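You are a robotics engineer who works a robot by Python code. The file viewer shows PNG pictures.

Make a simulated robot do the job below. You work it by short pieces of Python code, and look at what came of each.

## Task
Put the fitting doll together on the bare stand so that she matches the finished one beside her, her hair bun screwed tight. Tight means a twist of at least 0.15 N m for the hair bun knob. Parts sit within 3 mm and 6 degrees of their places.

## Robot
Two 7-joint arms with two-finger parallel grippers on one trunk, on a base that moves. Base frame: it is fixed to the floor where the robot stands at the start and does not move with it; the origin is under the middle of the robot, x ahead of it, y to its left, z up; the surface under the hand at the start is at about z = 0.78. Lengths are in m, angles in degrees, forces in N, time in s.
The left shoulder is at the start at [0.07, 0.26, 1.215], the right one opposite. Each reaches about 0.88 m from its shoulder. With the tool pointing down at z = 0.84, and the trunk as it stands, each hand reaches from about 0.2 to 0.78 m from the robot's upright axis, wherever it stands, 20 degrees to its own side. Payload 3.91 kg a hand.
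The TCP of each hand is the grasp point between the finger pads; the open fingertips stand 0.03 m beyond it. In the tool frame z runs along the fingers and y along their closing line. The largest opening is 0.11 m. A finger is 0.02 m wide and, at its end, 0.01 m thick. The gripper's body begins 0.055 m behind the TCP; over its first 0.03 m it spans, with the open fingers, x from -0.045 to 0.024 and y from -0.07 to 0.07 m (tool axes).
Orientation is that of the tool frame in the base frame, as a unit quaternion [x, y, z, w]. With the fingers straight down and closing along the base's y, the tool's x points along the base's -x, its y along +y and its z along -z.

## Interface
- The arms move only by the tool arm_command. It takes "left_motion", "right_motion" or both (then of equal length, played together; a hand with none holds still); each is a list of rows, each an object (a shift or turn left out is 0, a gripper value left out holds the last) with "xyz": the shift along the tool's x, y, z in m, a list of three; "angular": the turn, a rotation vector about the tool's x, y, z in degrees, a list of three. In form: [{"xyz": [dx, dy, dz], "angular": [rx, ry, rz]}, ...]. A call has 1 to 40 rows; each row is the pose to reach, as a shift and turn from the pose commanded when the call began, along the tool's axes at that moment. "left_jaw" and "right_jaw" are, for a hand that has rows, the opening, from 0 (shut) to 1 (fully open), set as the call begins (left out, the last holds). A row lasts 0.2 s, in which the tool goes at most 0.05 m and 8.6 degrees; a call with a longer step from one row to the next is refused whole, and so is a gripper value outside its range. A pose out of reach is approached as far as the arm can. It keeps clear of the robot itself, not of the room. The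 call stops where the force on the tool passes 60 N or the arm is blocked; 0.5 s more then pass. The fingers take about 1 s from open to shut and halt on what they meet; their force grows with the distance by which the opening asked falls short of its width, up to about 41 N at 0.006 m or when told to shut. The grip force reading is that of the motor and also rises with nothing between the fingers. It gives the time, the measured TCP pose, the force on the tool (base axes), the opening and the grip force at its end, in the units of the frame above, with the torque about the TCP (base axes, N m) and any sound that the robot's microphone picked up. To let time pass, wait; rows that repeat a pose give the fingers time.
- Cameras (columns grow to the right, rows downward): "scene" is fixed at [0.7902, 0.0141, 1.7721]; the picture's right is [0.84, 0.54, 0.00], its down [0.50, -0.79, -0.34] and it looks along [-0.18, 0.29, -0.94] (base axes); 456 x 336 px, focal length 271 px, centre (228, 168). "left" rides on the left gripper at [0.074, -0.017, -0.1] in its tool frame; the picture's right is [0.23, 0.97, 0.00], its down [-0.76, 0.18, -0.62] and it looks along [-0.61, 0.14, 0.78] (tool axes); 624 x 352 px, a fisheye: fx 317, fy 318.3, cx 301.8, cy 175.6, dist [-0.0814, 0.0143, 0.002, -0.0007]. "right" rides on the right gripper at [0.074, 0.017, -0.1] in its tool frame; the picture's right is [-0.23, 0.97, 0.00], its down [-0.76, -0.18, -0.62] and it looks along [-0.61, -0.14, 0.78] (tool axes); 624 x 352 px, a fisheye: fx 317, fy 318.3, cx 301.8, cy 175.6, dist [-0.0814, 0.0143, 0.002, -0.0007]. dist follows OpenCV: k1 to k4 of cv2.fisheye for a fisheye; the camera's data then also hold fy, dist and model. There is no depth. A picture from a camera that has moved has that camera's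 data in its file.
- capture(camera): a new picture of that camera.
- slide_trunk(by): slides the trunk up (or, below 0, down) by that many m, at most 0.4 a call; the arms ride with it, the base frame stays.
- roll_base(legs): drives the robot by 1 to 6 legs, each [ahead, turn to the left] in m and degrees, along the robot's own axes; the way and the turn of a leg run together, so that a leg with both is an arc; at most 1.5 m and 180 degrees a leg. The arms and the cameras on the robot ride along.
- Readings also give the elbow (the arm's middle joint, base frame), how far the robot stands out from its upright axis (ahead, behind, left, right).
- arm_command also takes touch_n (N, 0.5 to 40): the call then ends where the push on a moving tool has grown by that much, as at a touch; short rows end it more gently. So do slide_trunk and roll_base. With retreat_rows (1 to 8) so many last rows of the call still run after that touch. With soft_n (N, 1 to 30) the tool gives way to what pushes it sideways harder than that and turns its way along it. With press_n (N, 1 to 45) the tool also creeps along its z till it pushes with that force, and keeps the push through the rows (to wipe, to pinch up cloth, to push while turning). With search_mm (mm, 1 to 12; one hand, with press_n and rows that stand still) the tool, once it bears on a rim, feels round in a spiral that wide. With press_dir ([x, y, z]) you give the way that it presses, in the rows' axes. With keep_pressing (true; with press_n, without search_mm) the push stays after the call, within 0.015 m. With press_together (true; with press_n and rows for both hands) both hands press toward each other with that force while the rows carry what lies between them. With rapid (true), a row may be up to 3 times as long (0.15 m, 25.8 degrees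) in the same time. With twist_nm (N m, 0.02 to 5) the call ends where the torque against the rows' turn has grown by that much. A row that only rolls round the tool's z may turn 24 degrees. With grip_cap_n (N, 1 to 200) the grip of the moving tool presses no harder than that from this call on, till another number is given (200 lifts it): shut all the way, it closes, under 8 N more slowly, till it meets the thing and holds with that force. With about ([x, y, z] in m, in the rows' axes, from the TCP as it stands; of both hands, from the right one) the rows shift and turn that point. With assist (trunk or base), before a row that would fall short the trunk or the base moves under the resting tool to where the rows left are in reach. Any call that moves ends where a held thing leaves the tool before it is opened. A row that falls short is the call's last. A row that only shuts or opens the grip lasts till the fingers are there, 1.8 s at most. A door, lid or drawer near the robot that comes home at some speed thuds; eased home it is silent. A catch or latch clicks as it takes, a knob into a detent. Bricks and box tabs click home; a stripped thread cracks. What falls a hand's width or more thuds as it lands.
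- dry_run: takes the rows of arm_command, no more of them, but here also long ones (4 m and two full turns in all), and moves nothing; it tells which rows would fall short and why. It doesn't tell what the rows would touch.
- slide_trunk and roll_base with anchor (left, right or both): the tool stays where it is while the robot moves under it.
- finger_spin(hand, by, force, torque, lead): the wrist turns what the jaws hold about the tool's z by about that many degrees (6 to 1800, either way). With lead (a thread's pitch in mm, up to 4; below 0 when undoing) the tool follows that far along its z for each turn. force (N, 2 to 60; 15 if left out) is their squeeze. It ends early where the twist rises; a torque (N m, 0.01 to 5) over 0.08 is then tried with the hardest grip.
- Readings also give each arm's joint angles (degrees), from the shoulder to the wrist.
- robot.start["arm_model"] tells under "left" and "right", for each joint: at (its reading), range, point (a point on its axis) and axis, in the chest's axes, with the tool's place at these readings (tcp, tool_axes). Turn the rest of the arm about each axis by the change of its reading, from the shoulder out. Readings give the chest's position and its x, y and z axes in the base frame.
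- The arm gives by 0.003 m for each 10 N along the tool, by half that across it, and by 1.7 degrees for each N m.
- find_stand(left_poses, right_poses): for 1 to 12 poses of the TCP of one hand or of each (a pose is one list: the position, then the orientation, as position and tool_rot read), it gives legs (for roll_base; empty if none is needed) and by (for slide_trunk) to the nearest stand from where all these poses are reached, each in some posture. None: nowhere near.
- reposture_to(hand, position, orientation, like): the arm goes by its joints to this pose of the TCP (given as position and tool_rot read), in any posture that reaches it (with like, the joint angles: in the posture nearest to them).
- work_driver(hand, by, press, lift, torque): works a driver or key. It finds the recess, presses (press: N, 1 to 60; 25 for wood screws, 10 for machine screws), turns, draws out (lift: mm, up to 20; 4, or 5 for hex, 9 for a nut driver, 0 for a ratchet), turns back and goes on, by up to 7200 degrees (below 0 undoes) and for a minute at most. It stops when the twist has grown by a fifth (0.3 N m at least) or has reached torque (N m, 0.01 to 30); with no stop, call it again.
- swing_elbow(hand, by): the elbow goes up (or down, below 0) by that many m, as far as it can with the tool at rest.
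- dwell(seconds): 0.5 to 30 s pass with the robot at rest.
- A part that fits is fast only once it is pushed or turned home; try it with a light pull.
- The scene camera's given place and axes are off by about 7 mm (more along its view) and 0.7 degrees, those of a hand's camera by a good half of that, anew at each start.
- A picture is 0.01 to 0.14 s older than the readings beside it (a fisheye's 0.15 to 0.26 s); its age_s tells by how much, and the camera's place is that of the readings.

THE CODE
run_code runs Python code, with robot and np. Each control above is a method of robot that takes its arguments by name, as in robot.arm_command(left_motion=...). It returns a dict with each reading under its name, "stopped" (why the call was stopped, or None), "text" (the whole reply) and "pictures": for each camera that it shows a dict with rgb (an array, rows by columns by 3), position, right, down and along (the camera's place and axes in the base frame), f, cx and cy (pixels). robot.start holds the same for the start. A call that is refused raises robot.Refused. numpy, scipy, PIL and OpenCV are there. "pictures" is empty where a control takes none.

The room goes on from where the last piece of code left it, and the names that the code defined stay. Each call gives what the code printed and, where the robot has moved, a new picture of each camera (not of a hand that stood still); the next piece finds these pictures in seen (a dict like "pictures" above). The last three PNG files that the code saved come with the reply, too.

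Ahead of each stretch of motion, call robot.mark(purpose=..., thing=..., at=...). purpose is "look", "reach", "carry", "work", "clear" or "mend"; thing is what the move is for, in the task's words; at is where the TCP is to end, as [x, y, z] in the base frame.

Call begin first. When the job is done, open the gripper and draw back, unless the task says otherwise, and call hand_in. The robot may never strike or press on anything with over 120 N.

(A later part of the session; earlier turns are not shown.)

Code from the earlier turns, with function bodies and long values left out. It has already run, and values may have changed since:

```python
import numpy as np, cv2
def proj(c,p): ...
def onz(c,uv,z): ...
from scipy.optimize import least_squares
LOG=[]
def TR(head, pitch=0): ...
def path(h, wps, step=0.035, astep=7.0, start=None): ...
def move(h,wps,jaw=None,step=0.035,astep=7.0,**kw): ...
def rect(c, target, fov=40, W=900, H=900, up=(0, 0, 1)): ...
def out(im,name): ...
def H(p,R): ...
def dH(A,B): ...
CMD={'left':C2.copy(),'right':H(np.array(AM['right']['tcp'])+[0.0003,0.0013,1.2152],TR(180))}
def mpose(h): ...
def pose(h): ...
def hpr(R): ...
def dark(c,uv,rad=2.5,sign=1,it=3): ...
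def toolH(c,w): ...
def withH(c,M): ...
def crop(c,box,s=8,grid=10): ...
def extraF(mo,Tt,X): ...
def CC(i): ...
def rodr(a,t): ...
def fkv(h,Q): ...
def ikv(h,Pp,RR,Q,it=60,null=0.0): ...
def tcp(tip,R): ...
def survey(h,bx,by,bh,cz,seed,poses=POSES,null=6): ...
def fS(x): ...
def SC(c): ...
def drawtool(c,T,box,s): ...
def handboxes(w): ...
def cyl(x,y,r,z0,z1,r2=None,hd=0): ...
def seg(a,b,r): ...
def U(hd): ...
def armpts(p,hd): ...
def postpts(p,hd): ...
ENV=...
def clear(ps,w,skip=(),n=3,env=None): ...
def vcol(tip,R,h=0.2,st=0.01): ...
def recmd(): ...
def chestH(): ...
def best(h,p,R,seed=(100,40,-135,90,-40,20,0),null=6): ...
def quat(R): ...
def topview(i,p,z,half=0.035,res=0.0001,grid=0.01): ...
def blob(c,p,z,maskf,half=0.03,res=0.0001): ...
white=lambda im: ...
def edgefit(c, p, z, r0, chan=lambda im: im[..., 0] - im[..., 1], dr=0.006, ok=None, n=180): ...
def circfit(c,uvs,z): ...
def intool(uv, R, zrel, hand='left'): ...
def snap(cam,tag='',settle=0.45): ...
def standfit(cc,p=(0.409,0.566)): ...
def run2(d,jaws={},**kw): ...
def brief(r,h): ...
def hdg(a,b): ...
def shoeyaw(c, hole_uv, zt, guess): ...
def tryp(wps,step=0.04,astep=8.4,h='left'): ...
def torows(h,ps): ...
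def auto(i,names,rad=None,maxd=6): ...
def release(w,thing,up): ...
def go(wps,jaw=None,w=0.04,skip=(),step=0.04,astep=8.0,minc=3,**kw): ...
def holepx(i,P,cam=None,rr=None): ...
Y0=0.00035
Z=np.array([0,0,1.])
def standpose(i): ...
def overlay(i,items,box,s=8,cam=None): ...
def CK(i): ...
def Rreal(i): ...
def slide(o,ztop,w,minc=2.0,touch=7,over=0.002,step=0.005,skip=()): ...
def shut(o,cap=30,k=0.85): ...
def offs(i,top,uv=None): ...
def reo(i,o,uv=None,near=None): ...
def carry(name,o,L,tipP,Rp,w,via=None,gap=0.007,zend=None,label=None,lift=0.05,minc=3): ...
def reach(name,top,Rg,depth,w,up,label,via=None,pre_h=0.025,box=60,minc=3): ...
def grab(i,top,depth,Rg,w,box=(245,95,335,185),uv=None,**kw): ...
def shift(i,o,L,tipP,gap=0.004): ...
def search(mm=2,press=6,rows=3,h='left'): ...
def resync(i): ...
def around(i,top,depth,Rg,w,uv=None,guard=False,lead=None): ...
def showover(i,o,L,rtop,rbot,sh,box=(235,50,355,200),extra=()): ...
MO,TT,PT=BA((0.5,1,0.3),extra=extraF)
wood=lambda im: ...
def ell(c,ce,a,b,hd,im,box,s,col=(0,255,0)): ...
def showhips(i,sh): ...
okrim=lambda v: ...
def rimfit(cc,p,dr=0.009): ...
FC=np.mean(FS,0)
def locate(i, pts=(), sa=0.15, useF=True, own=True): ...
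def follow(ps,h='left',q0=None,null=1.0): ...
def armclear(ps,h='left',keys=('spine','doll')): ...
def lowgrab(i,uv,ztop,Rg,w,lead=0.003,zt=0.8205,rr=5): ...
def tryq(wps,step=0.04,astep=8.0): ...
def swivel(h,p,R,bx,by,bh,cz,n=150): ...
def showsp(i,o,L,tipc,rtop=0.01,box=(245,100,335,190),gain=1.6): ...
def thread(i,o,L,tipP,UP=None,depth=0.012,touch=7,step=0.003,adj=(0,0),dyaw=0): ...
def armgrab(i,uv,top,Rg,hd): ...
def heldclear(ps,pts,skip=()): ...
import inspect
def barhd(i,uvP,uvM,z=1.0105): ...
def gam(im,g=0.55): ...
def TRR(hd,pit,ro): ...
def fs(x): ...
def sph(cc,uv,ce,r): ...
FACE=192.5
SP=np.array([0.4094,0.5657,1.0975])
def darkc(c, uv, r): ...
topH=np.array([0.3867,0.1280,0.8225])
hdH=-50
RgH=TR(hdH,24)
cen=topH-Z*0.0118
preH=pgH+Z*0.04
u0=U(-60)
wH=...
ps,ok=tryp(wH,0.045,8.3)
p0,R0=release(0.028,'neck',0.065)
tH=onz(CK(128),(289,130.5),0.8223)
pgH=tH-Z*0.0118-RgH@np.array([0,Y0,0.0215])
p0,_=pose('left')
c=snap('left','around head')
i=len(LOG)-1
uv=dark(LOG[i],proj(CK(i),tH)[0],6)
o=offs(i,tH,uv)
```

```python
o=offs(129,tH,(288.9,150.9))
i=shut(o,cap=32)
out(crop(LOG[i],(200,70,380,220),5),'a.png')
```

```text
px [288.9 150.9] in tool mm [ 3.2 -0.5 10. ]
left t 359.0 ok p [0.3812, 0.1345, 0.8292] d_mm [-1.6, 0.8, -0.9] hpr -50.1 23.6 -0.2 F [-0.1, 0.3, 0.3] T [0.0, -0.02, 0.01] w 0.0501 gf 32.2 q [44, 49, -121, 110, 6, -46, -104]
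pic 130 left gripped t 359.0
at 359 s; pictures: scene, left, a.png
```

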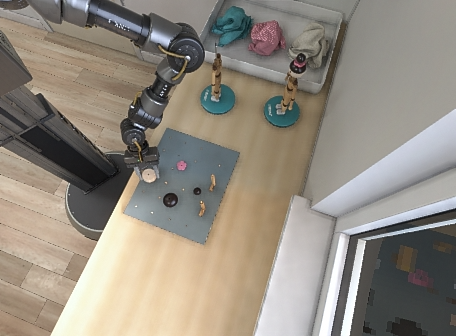

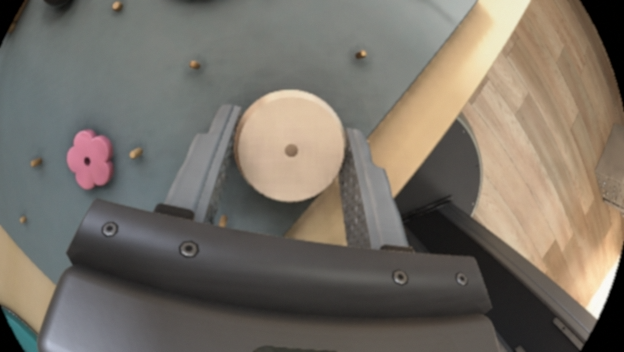

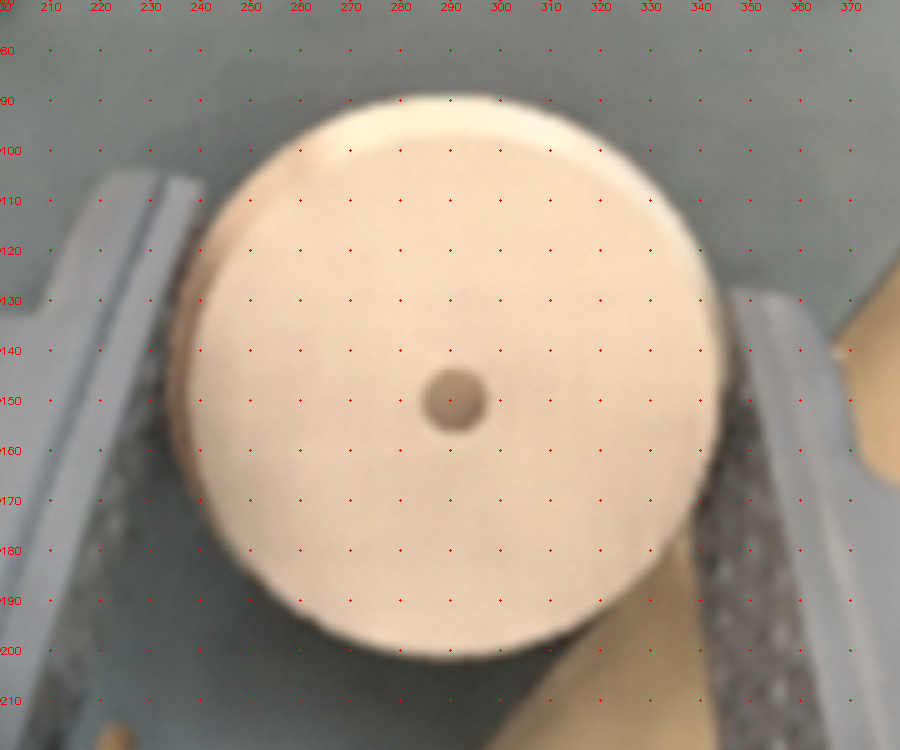

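```python
o=reo(130,o,(290.9,150.0)); UP=Rreal(130).T@Z; Lh=0.036; hPick=hpr(Rreal(130))[0]; print(hPick)
ENV.pop('head',None); SP=np.array([0.4092,0.5655,1.096])
hd=hdH+198.9-FACE; Rp=TR(hd,24); u=U(hd); pt=SP+Z*(Lh+0.007)-Rp@o; pv=pt+u*0.040
p0,R0=pose('left')
wQ=[(p0+Z*0.016,R0,0.008),(p0+Z*0.05,R0,0.034),(np.array([0.41,0.25,0.98]),TR(-48,24)),(np.array([0.45,0.42,1.125]),TR(hd,24)),(pv+[0.012,-0.04,0.006],Rp),(pv+[0.004,-0.010,0.002],Rp),(pv+[0.001,-0.002,0.0],Rp),(pv,Rp),(pv,Rp)]
print(pt,tryq(wQ+[(pt,Rp),(pt-Z*0.087,Rp)],0.045),armclear(path('left',wQ,0.045,8)))
robot.mark(purpose='carry',thing='head',at=np.r_[pt[:2],1.053-(Rp@o)[2]].tolist())
r=go(wQ,w=0.052,step=0.045)
c=snap('left','head before spine',settle=0.6); i=len(LOG)-1
print(proj(CK(i),SP)[0].round(1),dH(LOG[i]['cmd'],locate(i)))
out(gam(crop(LOG[i],(220,80,360,245),6),0.9),'a.png')
```

```text
px [290.9 150. ] in tool mm [ 3.7  0.2 10.2]
-50.146461494724406
[0.40394346 0.57084371 1.14681804] OK 22 ({'spine': 128, 'doll': 270}, [66.0, 120.0, -90.0, 109.0, -46.0, 17.0, -120.0])
19 every row is in reach
[('pegs', 'finger', 33.2), ('spine', 'finger', 44.9), ('hair', 'finger', 60.5)]
left t 363.1 ok p [0.4332, 0.5435, 1.1462] d_mm [0.3, 0.2, -0.6] hpr -43.9 24.2 0.1 F [-0.2, -0.2, -0.9] T [0.02, 0.02, 0.0] w 0.0501 gf 32.7 q [71, 120, -91, 108, -51, 17, -122]
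pic 131 left head before spine t 363.1
locate: tool - cmd mm [-0.5  1.2 -2.6] rot [ 0.05 -0.03  0.06] sd [0.9 1.  1.2] n 28 116 pt res []
[273.7 202.2] ([-2.14, -0.57, 1.93], [-0.05, 0.13, 0.17])
at 363 s; pictures: scene, left, a.png
```

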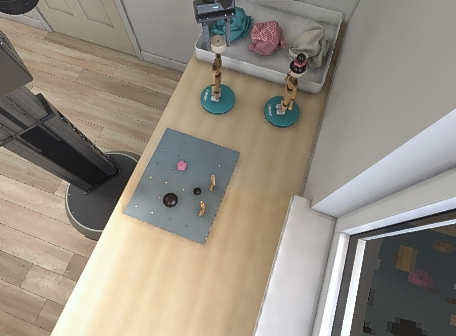

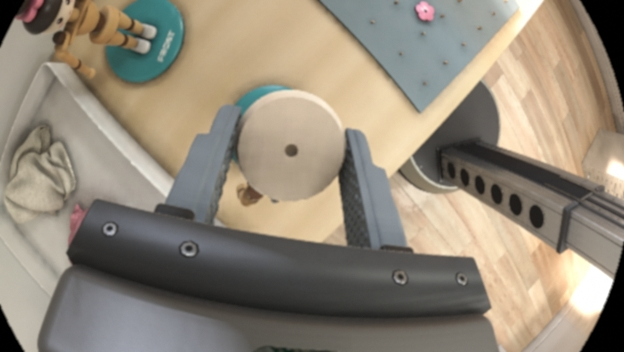

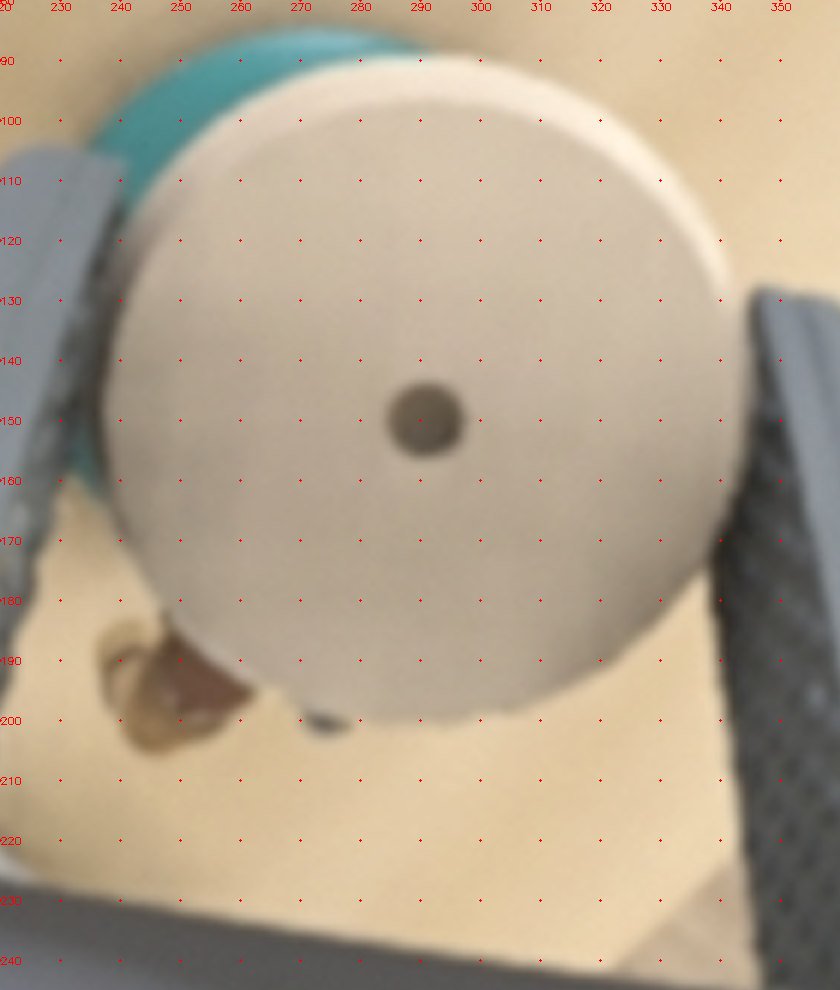

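```python
import cv2
def patch(i,P_,half,res):
    n=int(2*half/res); g=(np.arange(n)-n/2)*res; X,Y=np.meshgrid(P_[0]+g,P_[1]+g,indexing='ij')
    uv=proj(CK(i),np.c_[X.ravel(),Y.ravel(),np.full(X.size,P_[2])]); uv=np.asarray(uv).reshape(n,n,2).astype(np.float32)
    return cv2.remap(LOG[i]['rgb'],uv[...,0],uv[...,1],cv2.INTER_CUBIC)
def pshift(i,j,P_,half=0.03,res=0.0004):
    a=patch(i,P_,half,res).astype(np.float32).mean(2); b=patch(j,P_,half,res).astype(np.float32).mean(2)
    W=np.eye(2,3,dtype=np.float32)
    try: cc_,W=cv2.findTransformECC(a,b,W,cv2.MOTION_TRANSLATION,(3,100,1e-5),None,5)
    except Exception as e: return None
    return np.round([W[1,2]*res*1000,W[0,2]*res*1000,cc_],2)
o=reo(131,o,(290.9,149.9))
tipc=onz(CK(131),(274.2,199.8),1.0965); print(tipc)
i=shift(131,o,Lh,tipc,gap=0.004)
FEAT={'text':np.r_[FC[:2]+0.052*U(216)[:2],0.792],'flower':np.array([0.458,0.2315,0.794]),'traycorner':onz(CK(131),(419,108),0.7857)}
for k,P_ in FEAT.items(): print(k,pshift(131,i,P_,0.025))
out(np.vstack([np.hstack([patch(k,P_,0.025,0.0002) for P_ in FEAT.values()]) for k in (131,i)]),'b.png')
```

```text
px [290.9 149.9] in tool mm [ 3.7  0.2 10.2]
[0.41045083 0.56428676 1.0965    ]
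shift mm [-27.7  26.4  -6.5]
left t 365.4 ok p [0.4049, 0.5685, 1.1436] d_mm [-0.3, -1.2, -0.7] hpr -43.9 24.2 0.1 F [-0.8, -0.4, -0.5] T [0.0, 0.0, -0.01] w 0.0501 gf 32.3 q [72, 124, -93, 106, -50, 20, -127]
pic 132 left shifted t 365.4
text [-1.13  1.95  0.99]
flower None
traycorner [-1.95  1.49  1.  ]
at 365 s; pictures: scene, left, b.png
```

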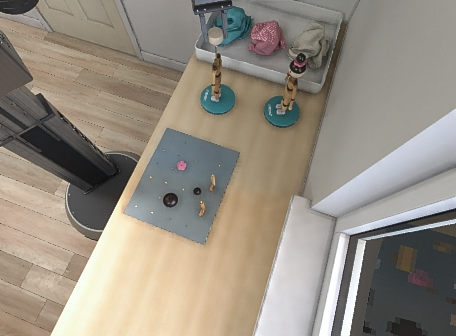

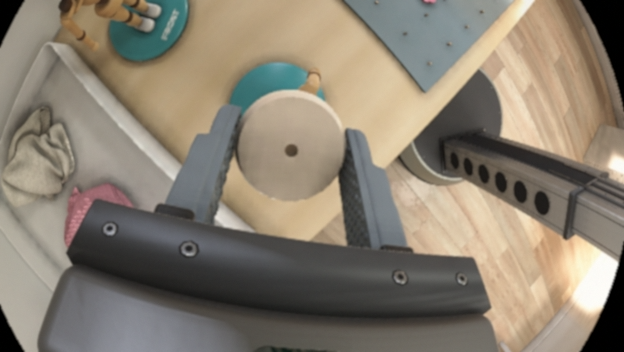

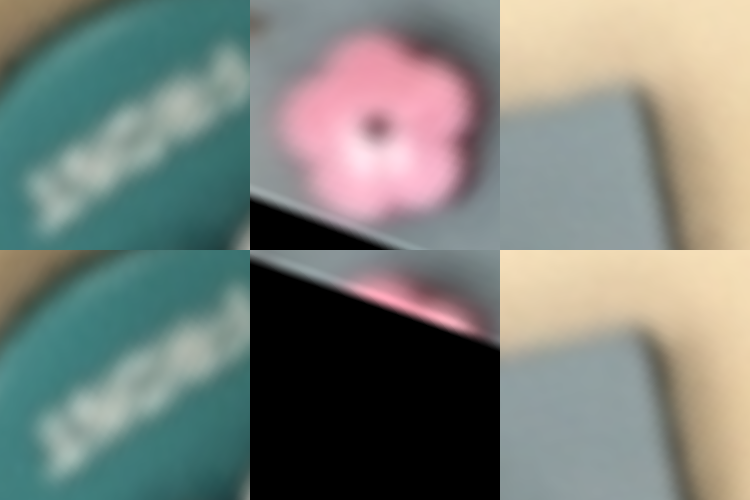

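```python
tipc2=tipc+[-0.0012,0.0017,0]
r=thread(132,o,Lh,tipc2,UP,depth=0.02,touch=7,step=0.003)
c=snap('left','head threaded'); i=len(LOG)-1
out(gam(crop(LOG[i],(220,80,360,220),6),0.9),'a.png')
```

```text
tilt fix deg 0.42
foot to tip mm [-1.2  1.6 -3.9]
left t 367.7 ok p [0.4032, 0.5702, 1.119] d_mm [-0.8, -1.1, -1.4] hpr -44.0 23.6 0.0 F [-0.2, -1.4, 0.2] T [-0.04, 0.03, -0.02] w 0.0501 gf 32.7 q [73, 122, -98, 105, -47, 18, -128]
foot below tip mm 21.3
pic 133 left head threaded t 367.7
at 368 s; pictures: scene, left, a.png
```

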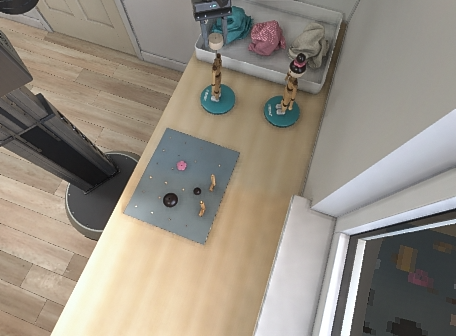

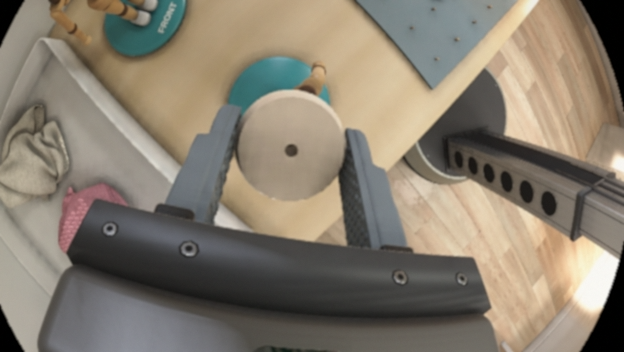

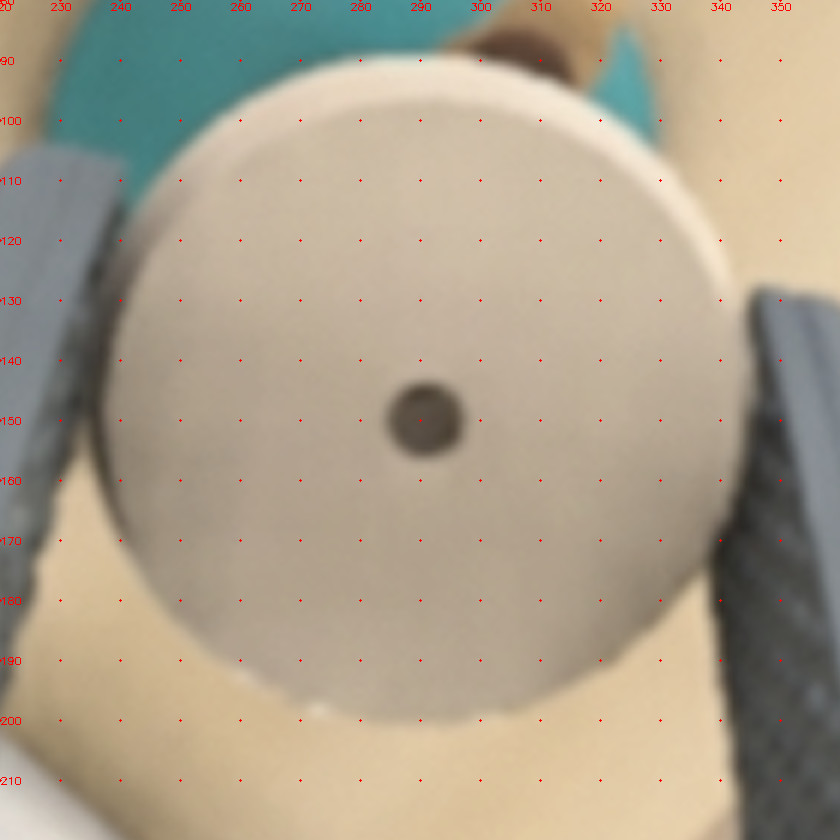

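```python
print(hpr(Rreal(133)))
r=slide(o,1.053,0.052,minc=2.0,touch=6,over=0.004,step=0.005,skip=('spine',))
c=snap('left','head down'); i=len(LOG)-1
print('top z',(mpose('left')[0]+Rreal(i)@o)[2], r['stopped'],hpr(Rreal(i)))
out(gam(crop(LOG[i],(220,50,370,230),5),0.9),'a.png')
```

```text
(np.float64(-43.91972924791956), np.float64(23.719072844161193), np.float64(-0.003937647245252584))
goes to 1.0569 short of seat mm -4.0
left t 371.0 STOP p [0.4037, 0.5707, 1.0625] d_mm [-0.3, -0.3, -0.0] hpr -44.0 23.6 0.0 F [0.1, -0.3, 0.8] T [-0.04, 0.02, 0.03] w 0.0501 gf 32.7 q [77, 118, -111, 101, -39, 16, -130]
   > stopped in row 13 (left hand): the force on the tool changed by as much as was asked; the commanded pose now lies on the row's line, as far along as the tool got
pic 134 left head down t 371.0
top z 1.0546391716504846 stopped in row 13 (left hand): the force on the tool changed by as much as was asked; the commanded pose now lies on the row's line, as far along as the tool got (np.float64(-43.9091480183593), np.float64(23.674853643107948), np.float64(-0.012143455355502479))
at 371 s; pictures: scene, left, a.png
```

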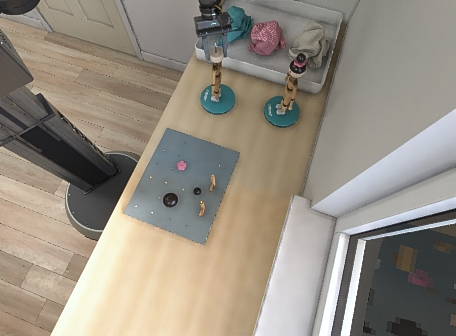

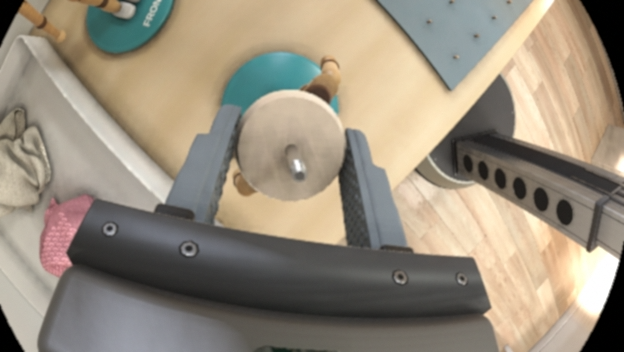

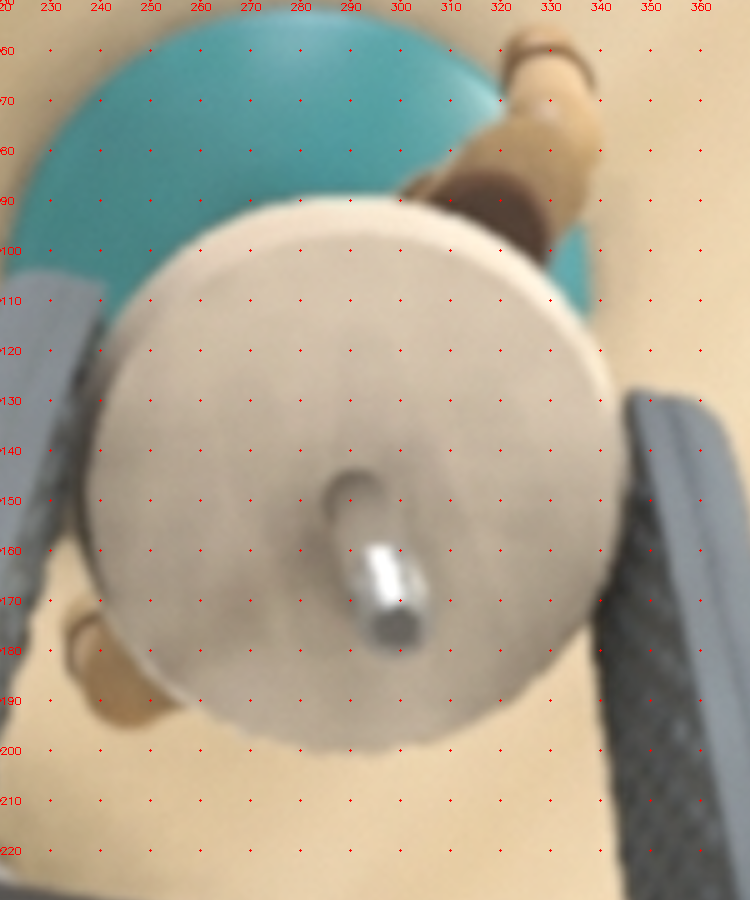

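```python
HR=np.array([0.502,0.0985,0.797])
L=[]
for k,c in enumerate(LOG):
    if c['cam']!='left': continue
    cc=CK(k); uv=proj(cc,HR)[0]; v=np.array(cc['position'])-HR; d=np.linalg.norm(v)
    if 25<uv[0]<600 and 15<uv[1]<(205 if 90<uv[0]<490 else 330) and v@np.array(cc['along'])<0: L.append((round(float(np.degrees(np.arcsin(v[2]/d)))),round(float(d),2),k,uv.round(0).tolist(),round(float(np.degrees(np.arctan2(v[1],v[0]))))))
L.sort(); print(L)
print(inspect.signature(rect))
```

```text
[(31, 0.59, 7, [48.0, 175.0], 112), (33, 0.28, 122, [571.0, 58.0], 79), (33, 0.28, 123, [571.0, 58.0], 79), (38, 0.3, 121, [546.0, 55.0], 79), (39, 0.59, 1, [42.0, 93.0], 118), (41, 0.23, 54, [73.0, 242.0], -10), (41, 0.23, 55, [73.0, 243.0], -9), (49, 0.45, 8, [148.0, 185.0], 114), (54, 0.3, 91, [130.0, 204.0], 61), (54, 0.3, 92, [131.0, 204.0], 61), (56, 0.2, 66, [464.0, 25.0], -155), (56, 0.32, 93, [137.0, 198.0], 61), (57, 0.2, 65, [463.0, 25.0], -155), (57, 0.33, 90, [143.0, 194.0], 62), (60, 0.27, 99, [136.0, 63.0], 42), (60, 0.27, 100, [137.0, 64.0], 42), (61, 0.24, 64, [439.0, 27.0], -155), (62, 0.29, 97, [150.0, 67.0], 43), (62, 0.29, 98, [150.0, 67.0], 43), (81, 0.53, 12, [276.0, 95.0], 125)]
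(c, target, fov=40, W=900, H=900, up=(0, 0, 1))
at 371 s; pictures: none, as the robot has not moved
```

```python
ims=[]
for k in (123,54,65,99):
    cc=dict(CK(k)); cc['rgb']=LOG[k]['rgb']; d=np.linalg.norm(np.array(cc['position'])-HR)
    im=rect(cc,HR,fov=np.degrees(0.085/d),W=450,H=400); im=im[0] if isinstance(im,tuple) else im
    ims.append(gam(np.asarray(im),0.6))
out(np.vstack([np.hstack(ims[:2]),np.hstack(ims[2:])]),'a.png')
FH=np.r_[FC[:2],1.065]; L=[]
for k,c in enumerate(LOG):
    if c['cam']!='left': continue
    cc=CK(k); uv=proj(cc,FH)[0]; v=np.array(cc['position'])-FH; d=np.linalg.norm(v)
    if 15<uv[0]<610 and 15<uv[1]<(205 if 90<uv[0]<490 else 330) and v@np.array(cc['along'])<0: L.append((round(float(np.degrees(np.arcsin(v[2]/d)))),round(float(d),2),k,uv.round(0).tolist(),round(float(np.degrees(np.arctan2(v[1],v[0]))))))
L.sort(); print(L)
```

```text
Traceback (most recent call last):
  File "code176", line 5, in <module>
    ims.append(gam(np.asarray(im),0.6))
               ~~~^^^^^^^^^^^^^^^^^^^^
  File "code125", line 2, in gam
    def gam(im,g=0.55): return (255*(im/255.0)**g).astype(np.uint8)
                                     ~~^~~~~~
TypeError: unsupported operand type(s) for /: 'dict' and 'float'
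at 371 s; pictures: none, as the robot has not moved
```

```python
def side(k,P_,size,W=450,Hh=400):
    cc=dict(CK(k)); cc['rgb']=LOG[k]['rgb']; d=np.linalg.norm(np.array(cc['position'])-P_)
    return rect(cc,P_,fov=np.degrees(size/d),W=W,H=Hh)
ims=[gam(side(k,HR,0.085)['rgb'],0.6) for k in (123,54,65,99)]
out(np.vstack([np.hstack(ims[:2]),np.hstack(ims[2:])]),'a.png')
FH=np.r_[FC[:2],1.065]; L=[]
for k,c in enumerate(LOG):
    if c['cam']!='left': continue
    cc=CK(k); uv=proj(cc,FH)[0]; v=np.array(cc['position'])-FH; d=np.linalg.norm(v)
    if 5<uv[0]<620 and 15<uv[1]<(205 if 90<uv[0]<490 else 330) and v@np.array(cc['along'])<0: L.append((round(float(np.degrees(np.arcsin(v[2]/d)))),round(float(d),2),k,uv.round(0).tolist(),round(float(np.degrees(np.arctan2(v[1],v[0]))))))
L.sort(); print(L)
```

```text
[(-2, 0.28, 4, [326.0, 174.0], -158), (-2, 0.28, 5, [326.0, 174.0], -158), (38, 0.33, 124, [10.0, 66.0], -150), (38, 0.33, 125, [11.0, 43.0], -155), (44, 0.31, 86, [34.0, 100.0], -154)]
at 371 s; pictures: a.png
```

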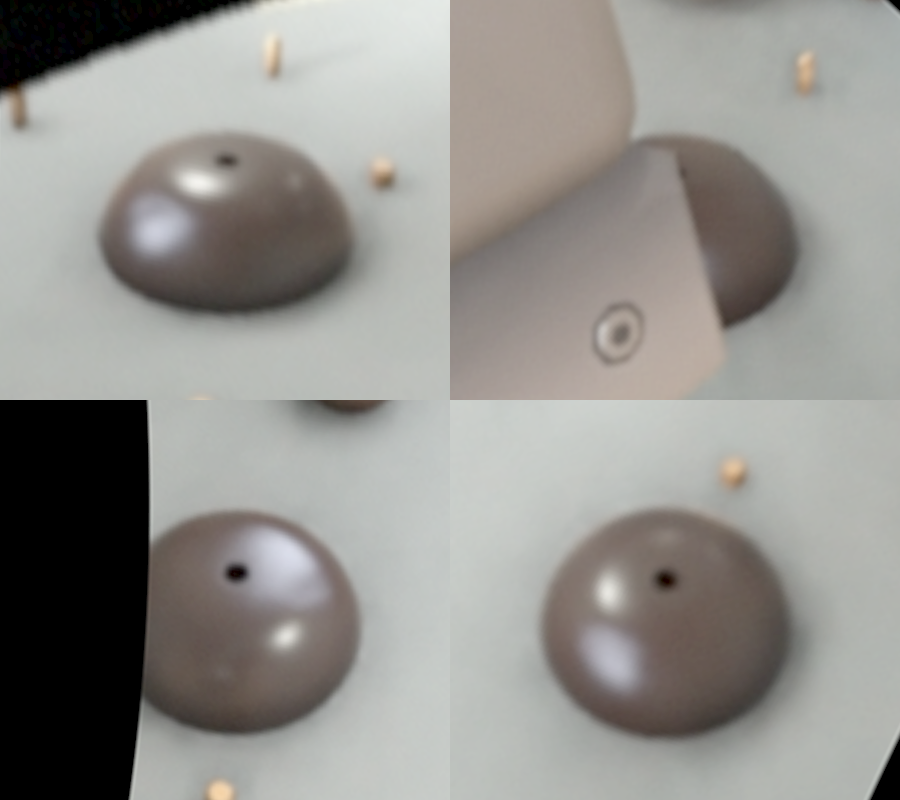

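```python
a=side(5,np.r_[FC[:2],1.06],0.13,700,800); b=side(86,np.r_[FC[:2],1.075],0.11,500,400); c_=side(124,np.r_[FC[:2],1.075],0.11,500,400)
out(np.hstack([gam(a['rgb'],0.7),np.vstack([gam(b['rgb'],0.7),gam(c_['rgb'],0.7)])]),'a.png')
print(a['f'],a['position'],np.linalg.norm(np.array(a['position'])-np.r_[FC[:2],1.06]))
```

```text
1718.0595809529545 [0.40403073 0.55062748 1.05452133] 0.2841582162439096
at 371 s; pictures: a.png
```

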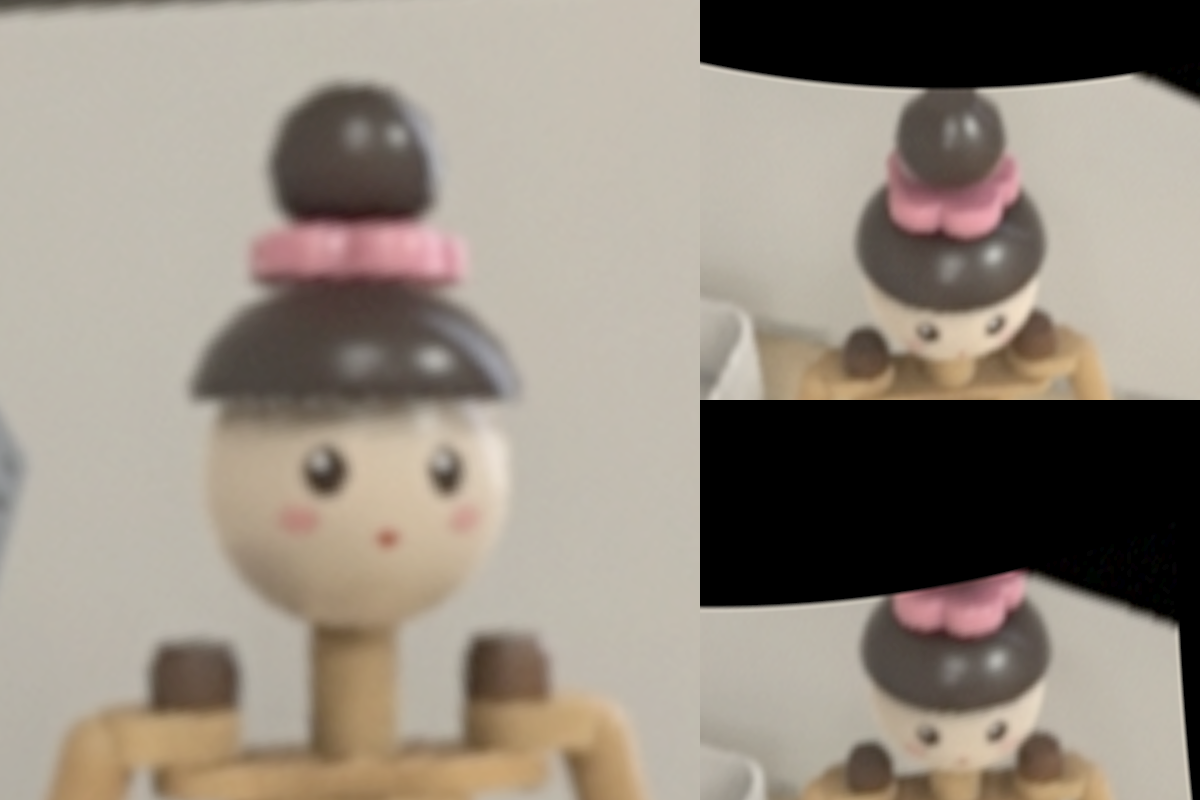

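```python
ENV['headOn']=cyl(SP[0],SP[1],0.0265,1.02,1.055)
p0,R0=pose('left')
for pit in (0,5,10):
  row=[]
  for hd in (-70,-55,-40,-25,-10,10):
    Rp=TR(hd,pit); P_=tcp(SP+Z*0.012,Rp)
    t=tryq([(p0+Z*0.06,R0),(P_+U(hd)*0.04,Rp),(P_,Rp)]); row.append((hd,t[:2] if t[:2]=='OK' else t[30:95]))
  print(pit,row)
```

```text
0 [(-70, 'OK'), (-55, 'OK'), (-40, 'OK'), (-25, 'OK'), (-10, 'OK'), (10, 'OK')]
5 [(-70, 'OK'), (-55, 'OK'), (-40, 'OK'), (-25, 'OK'), (-10, 'OK'), (10, 'OK')]
10 [(-70, 'OK'), (-55, 'OK'), (-40, 'OK'), (-25, 'OK'), (-10, 'OK'), (10, 'OK')]
at 371 s; pictures: scene
```

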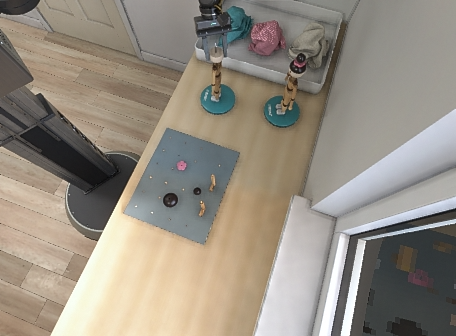

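```python
topR=np.array([0.5025,0.0975,0.8053]); hdR=-25; RgR=TR(hdR,3)
pgR=tcp(np.r_[topR[:2],0.79],RgR); pgR[2]=0.8195; preR=pgR+Z*0.035
p0,R0=pose('left'); u0=U(-44)
wR=[(p0+Z*0.012,R0,0.012),(p0+Z*0.05+u0*0.003,R0,0.03),(p0+Z*0.068+[0.025,-0.045,0],TR(-43,22)),(np.array([0.46,0.40,1.09]),TR(-38,16)),(np.array([0.485,0.23,0.965]),TR(-30,8)),(preR+[-0.003,0.022,0.033],RgR),(preR+[0,0.003,0.012],RgR),(preR+Z*0.003,RgR),(preR,RgR),(preR,RgR)]
ps,ok=tryp(wR,0.045,8.3); print(clear(ps[1:],0.074,n=5)); print(preR, armclear(ps)); print(clear([(pgR,RgR)],0.072,n=4),clear([(pgR,RgR)],0.055,n=4))
assert ok
p0,R0=release(0.072,'head',0.05)
robot.mark(purpose='reach',thing='hair',at=pgR.tolist())
r=go(wR,jaw=0.072/0.11,w=0.072,step=0.045,astep=8.3)
c=snap('left','pre hair'); i=len(LOG)-1; uv=proj(CK(i),topR)[0]; print(uv.round(1))
out(gam(crop(c,(uv[0]-80,uv[1]-70,uv[0]+80,uv[1]+70),6),0.6),'a.png')
```

```text
22 every row is in reach
[('headOn', 'finger', 11.7), ('hair', 'finger', 21.7), ('pegs', 'finger', 29.2), ('spine', 'finger', 31.2), ('bun', 'finger', 44.8)]
[0.50107703 0.09816354 0.8545    ] ({'spine': 116, 'doll': 267}, [59.0, 35.0, -103.0, 90.0, -56.0, -27.0, -45.0])
[('hair', 'finger', 6.8), ('pegs', 'finger', 15.8), ('bun', 'finger', 40.7), ('postA', 'cam', 58.4)] [('hair', 'finger', -1.7), ('pegs', 'finger', 20.4), ('bun', 'finger', 48.7), ('postA', 'cam', 58.4)]
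left t 371.8 ok p [0.4037, 0.5726, 1.0615] d_mm [-0.3, 1.6, -1.0] hpr -43.9 23.6 -0.1 F [0.5, -0.5, 0.3] T [-0.01, 0.0, 0.01] w 0.0724 gf 0.0 q [77, 118, -112, 101, -39, 16, -130]
22 every row is in reach
[('headOn', 'finger', 10.8), ('hair', 'finger', 21.3), ('pegs', 'finger', 29.6)]
left t 376.4 ok p [0.4995, 0.0985, 0.8521] d_mm [-1.6, 0.3, -2.4] hpr -25.3 3.1 -0.1 F [-0.2, -0.5, 0.5] T [0.02, 0.01, -0.02] w 0.0724 gf 0.0 q [57, 36, -100, 90, -56, -28, -47]
pic 135 left pre hair t 376.4
[290.8 116.6]
at 376 s; pictures: scene, left, a.png
```

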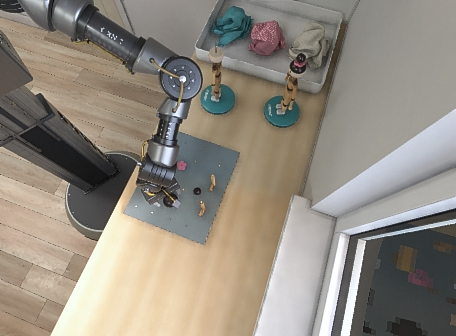

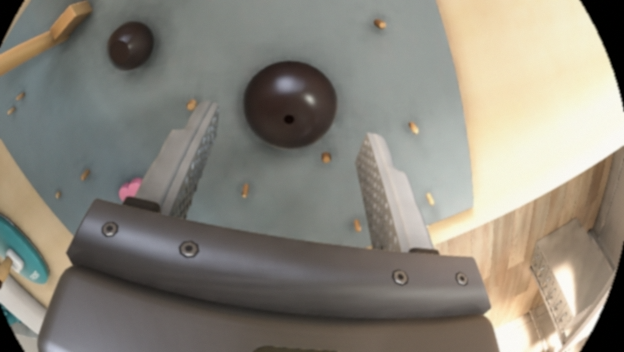

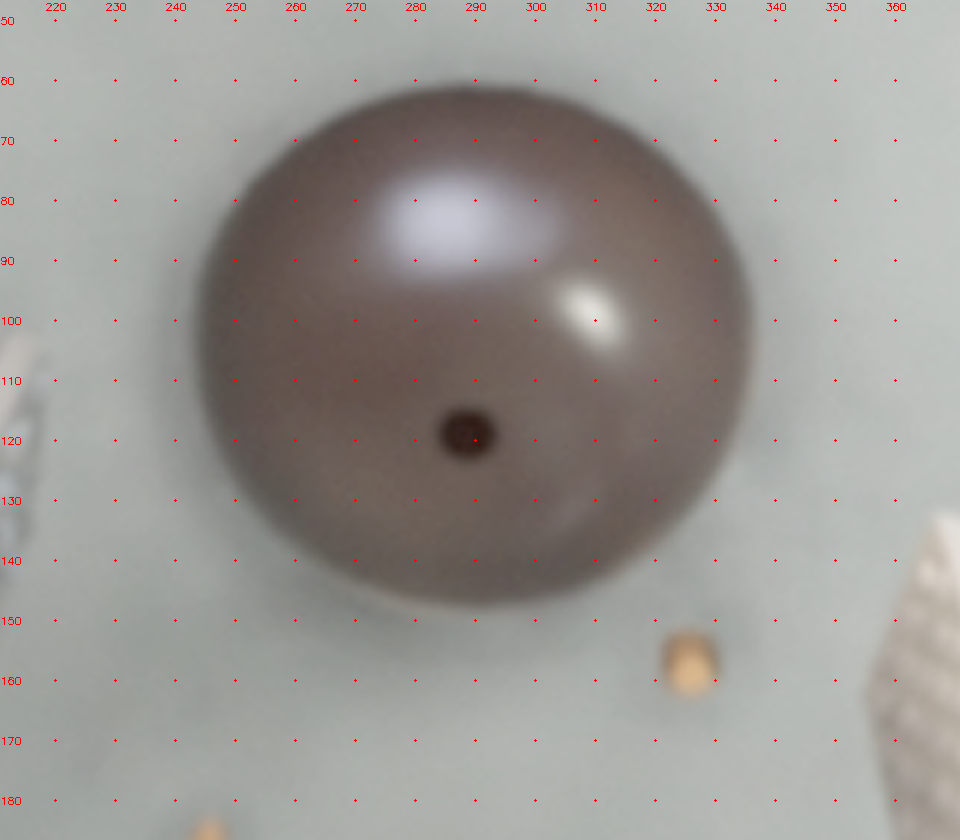

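```python
def edgefit(c,cc,ce,r,z,a0=0,a1=360,sign=1,dr=0.004):
    from scipy.ndimage import map_coordinates as mc
    im=c['rgb'].astype(float).mean(2); P=[]
    for a in np.arange(a0,a1,6.0):
        t=np.arange(r-dr,r+dr,0.00005); W=np.r_[ce[:2],z]+t[:,None]*U(a); uv=proj(cc,W); v=mc(im,[uv[:,1],uv[:,0]],order=3); k=(sign*np.gradient(v)).argmax(); P.append(W[k,:2])
    P=np.array(P); s=least_squares(lambda x:(np.hypot(P[:,0]-x[0],P[:,1]-x[1])-x[2])*1000,[ce[0],ce[1],r],loss='soft_l1',f_scale=0.2); return s.x,np.abs(s.fun).mean()
dz=CMD['left'][2,3]-toolH(LOG[135],(1,1,0.5))[2,3]; print(dz)
t=onz(CK(135),(288.7,118.9),0.8045+dz)
x,e=edgefit(LOG[135],CK(135),t,0.0275,0.7862+dz,hdR-100,hdR+100); print(x.round(4),e)
for z in (0.802,0.804,0.806): print(z,onz(CK(135),(288.7,118.9),z+dz).round(4))
```

```text
0.001245786997460696
[0.502  0.0989 0.028 ] 0.10598471562094969
0.802 [0.5005 0.0992 0.8032]
0.804 [0.5014 0.0989 0.8052]
0.806 [0.5023 0.0987 0.8072]
at 376 s; pictures: none, as the robot has not moved
```

```python
print([ (w,[b[2][2] for b in handboxes(w) if b[0]=='finger'][:1]) for w in (0.11,0.072,0.055,0.015)])
Lr=0.0195; cR=np.array([0.502,0.0989,0.7857+dz])
pgR=tcp(cR,RgR)-Y0*RgR[:,1]; p0,_=pose('left')
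r=move('left',[(np.r_[pgR[:2],p0[2]-0.016],RgR,0.005),(np.r_[pgR[:2],0.8235],RgR,0.005),(np.r_[pgR[:2],0.8175],RgR,0.0015)],touch_n=2.5,jaw=0.068/0.11)
c=snap('left','around hair'); i=len(LOG)-1
out(gam(crop(c,(200,60,380,200),5),0.6),'a.png')
```

```text
[(0.11, [0.031]), (0.072, [0.031]), (0.055, [0.031]), (0.015, [0.031])]
left t 379.3 STOP p [0.4994, 0.1002, 0.8184] d_mm [-1.3, 0.3, -0.0] hpr -25.3 3.0 -0.1 F [0.0, 0.7, 0.5] T [-0.03, 0.02, -0.02] w 0.0684 gf 0.1 q [55, 34, -103, 84, -51, -27, -51]
   > stopped in row 11 (left hand): the force on the tool changed by as much as was asked; the commanded pose now lies on the row's line, as far along as the tool got
pic 136 left around hair t 379.3
at 379 s; pictures: scene, left, a.png
```

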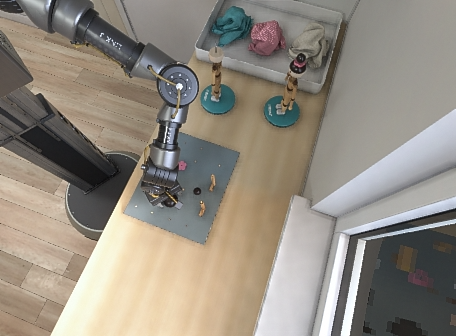

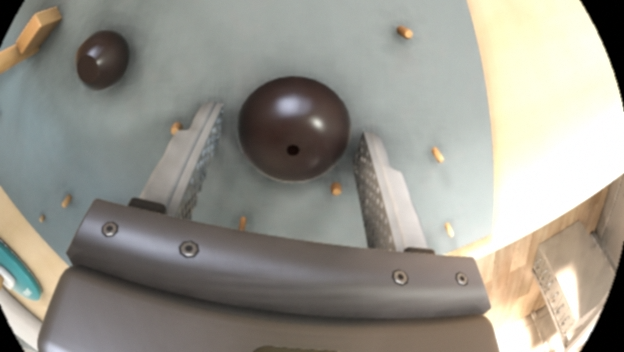

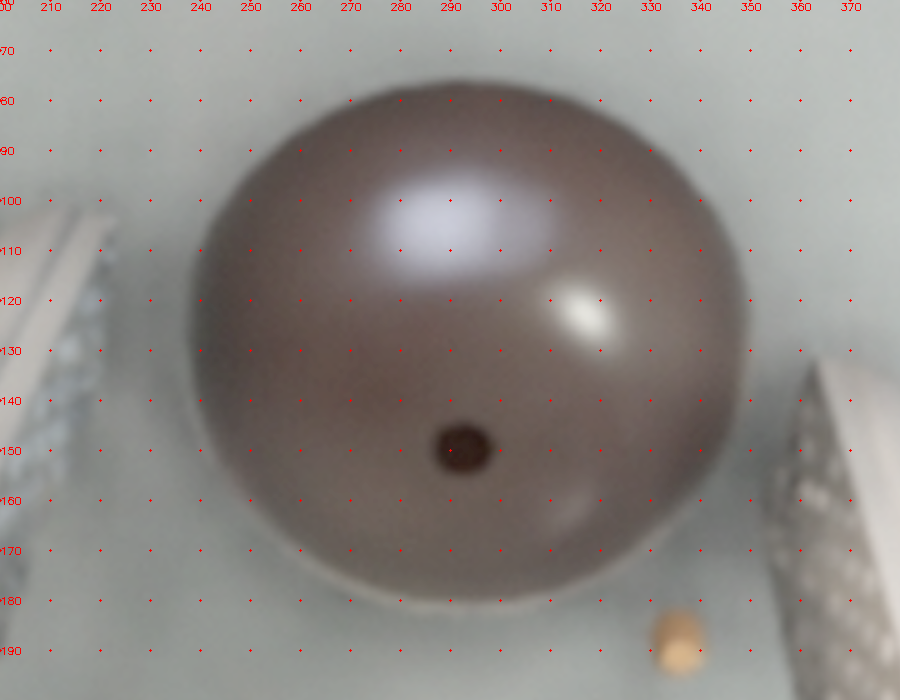

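```python
dz=CMD['left'][2,3]-toolH(LOG[136],(1,1,0.5))[2,3]; print(dz)
x,e=edgefit(LOG[136],CK(136),onz(CK(136),(292.6,149.6),0.8053+dz),0.028,0.7862+dz,hdR-100,hdR+100); print(x.round(4),e)
tR=onz(CK(136),(292.6,149.6),0.8053+dz); print(tR)
o=offs(136,tR,(292.6,149.6))
i=shut(o,cap=25)
out(gam(crop(LOG[i],(200,60,380,200),5),0.6),'a.png')
```

```text
0.0003484687076547033
[0.5026 0.0975 0.0281] 0.11258261942514747
[0.50282187 0.097537   0.80564847]
px [292.6 149.6] in tool mm [ 2.2  1.2 12.9]
left t 380.5 ok p [0.4994, 0.0998, 0.8187] d_mm [-1.0, 0.6, 0.3] hpr -25.3 3.0 -0.1 F [-0.6, -0.2, 0.4] T [0.02, -0.01, 0.01] w 0.0549 gf 24.0 q [55, 34, -103, 84, -51, -27, -51]
pic 137 left gripped t 380.5
at 381 s; pictures: scene, left, a.png
```

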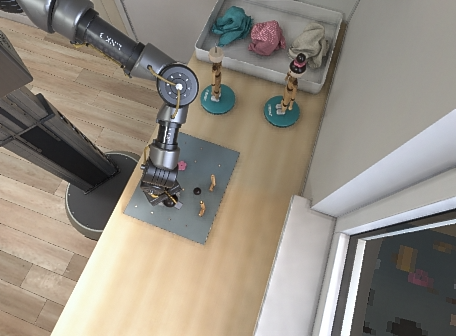

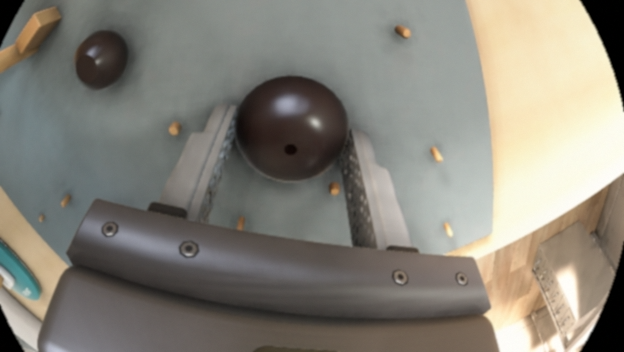

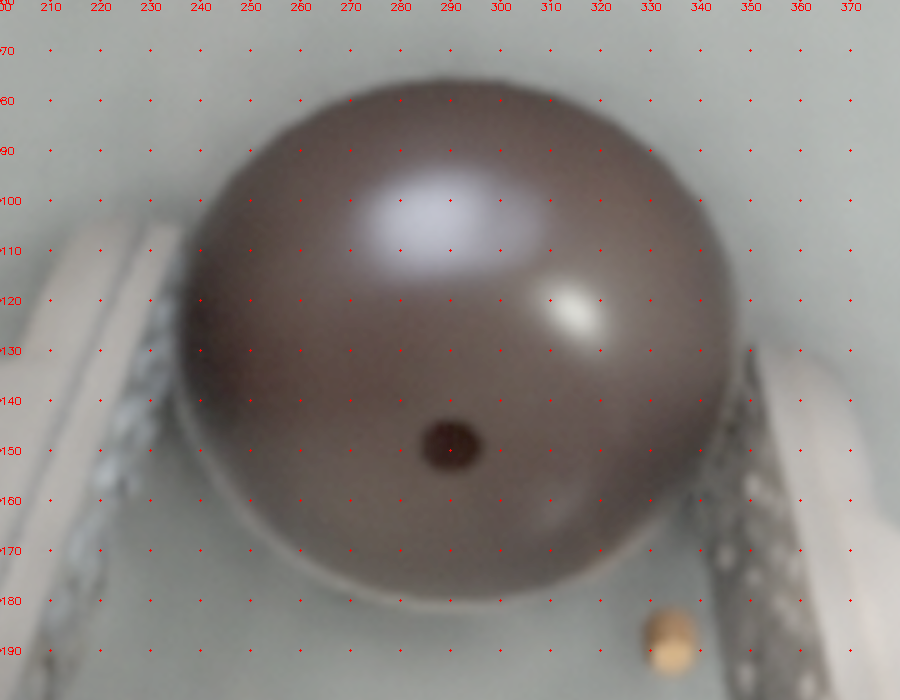

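```python
o=reo(137,o,(290.1,149.1)); UP=Rreal(137).T@Z
ENV.pop('hair',None)
hd=-40; Rp=TR(hd,3); u=U(hd); pt=SP+Z*(Lr+0.007)-Rp@o; pv=pt+u*0.046
robot.mark(purpose='carry',thing='hair',at=np.r_[pt[:2],1.0735-(Rp@o)[2]].tolist())
p0,R0=pose('left')
r=move('left',[(p0+Z*0.016,R0,0.006),(p0+Z*0.022,R0)])
c=snap('left','hair lifted'); i=len(LOG)-1
print(dark(c,(290.1,149.1),5.5))
out(gam(crop(LOG[i],(200,60,380,200),5),0.6),'a.png')
```

```text
px [290.1 149.1] in tool mm [ 2.2  0.1 12.9]
left t 381.8 ok p [0.5005, 0.099, 0.8396] d_mm [0.1, -0.2, -0.8] hpr -25.3 3.0 -0.1 F [0.4, -0.7, -0.3] T [-0.02, -0.01, 0.02] w 0.0549 gf 24.0 q [57, 35, -102, 88, -54, -28, -48]
pic 138 left hair lifted t 381.8
(np.float64(290.2726643414362), np.float64(148.91891424159326))
at 382 s; pictures: scene, left, a.png
```

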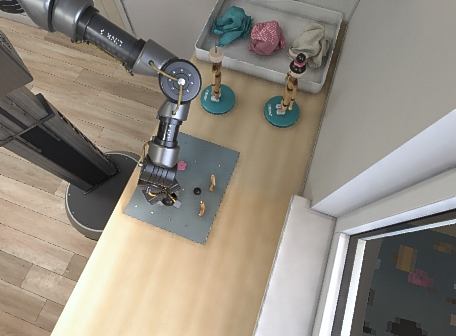

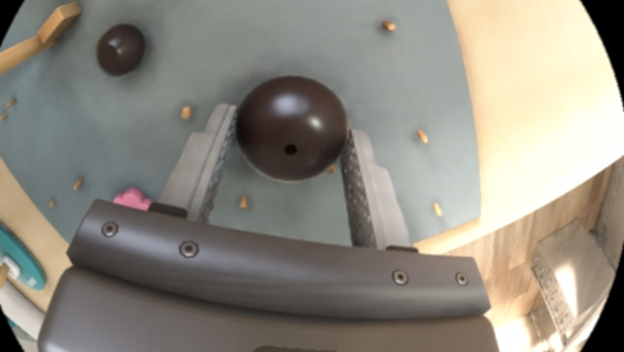

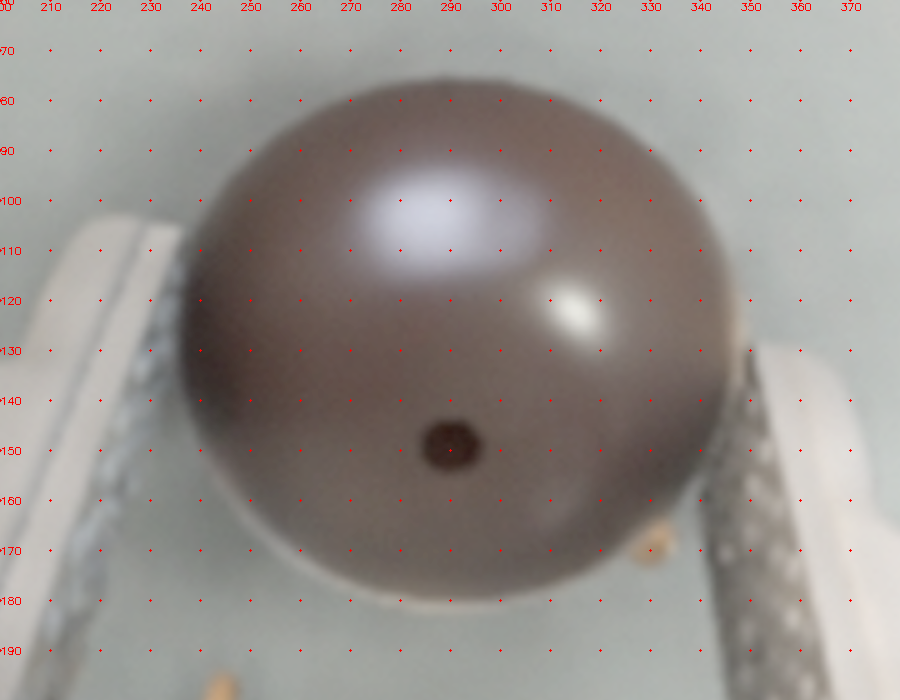

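```python
for off in (0.040,0.046,0.052):
    T=H(pt+u*off,Rp)@MO['left']; print(off,proj(withH(LOG[138],T),SP)[0].round(1))
pv=pt+u*0.046
p0,R0=pose('left')
wQ=[(p0+Z*0.04+[0,0.006,0],R0,0.03),(np.array([0.495,0.24,0.98]),TR(-30,3)),(np.array([0.47,0.41,1.115]),TR(-38,3)),(pv+[0.010,-0.04,0.005],Rp),(pv+[0.003,-0.010,0.002],Rp),(pv+[0.001,-0.002,0.0],Rp),(pv,Rp),(pv,Rp)]
print(pt,tryq(wQ+[(pt,Rp),(pt-Z*0.05,Rp)],0.045),armclear(path('left',wQ,0.045,8)))
r=go(wQ,w=0.056,step=0.045)
c=snap('left','hair before spine',settle=0.6); i=len(LOG)-1
print(proj(CK(i),SP)[0].round(1),dH(LOG[i]['cmd'],locate(i)))
out(gam(crop(LOG[i],(220,65,360,235),6),0.7),'a.png')
```

```text
0.04 [277.  183.3]
0.046 [275.2 191.2]
0.052 [273.5 198.8]
[0.407036   0.56745329 1.13525157] OK 22 ({'spine': 174, 'doll': 254}, [83.0, 107.0, -89.0, 108.0, -82.0, 1.0, -110.0])
18 every row is in reach
[('spine', 'finger', 42.4), ('headOn', 'finger', 51.8), ('pegs', 'finger', 53.7)]
left t 385.9 ok p [0.4429, 0.5388, 1.1363] d_mm [0.6, 0.9, 1.0] hpr -40.0 3.1 -0.3 F [0.2, -0.5, -1.1] T [0.01, -0.03, -0.02] w 0.0549 gf 24.2 q [58, 109, -74, 109, -69, 5, -107]
pic 139 left hair before spine t 385.9
Traceback (most recent call last):
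  File "code185", line 9, in <module>
    print(proj(CK(i),SP)[0].round(1),dH(LOG[i]['cmd'],locate(i)))
                                                      ~~~~~~^^^
  File "code77", line 7, in locate
    e1=rimfit(cc,SC0,0.007) if own else []; e2=rimfit(cc,FC,0.008) if useF else []
       ~~~~~~^^^^^^^^^^^^^^
  File "code75", line 4, in rimfit
    e=edgefit(cc,p,0.792,0.074,ok=okrim,dr=dr); return e
TypeError: edgefit() got an unexpected keyword argument 'ok'
at 386 s; pictures: scene, left
```

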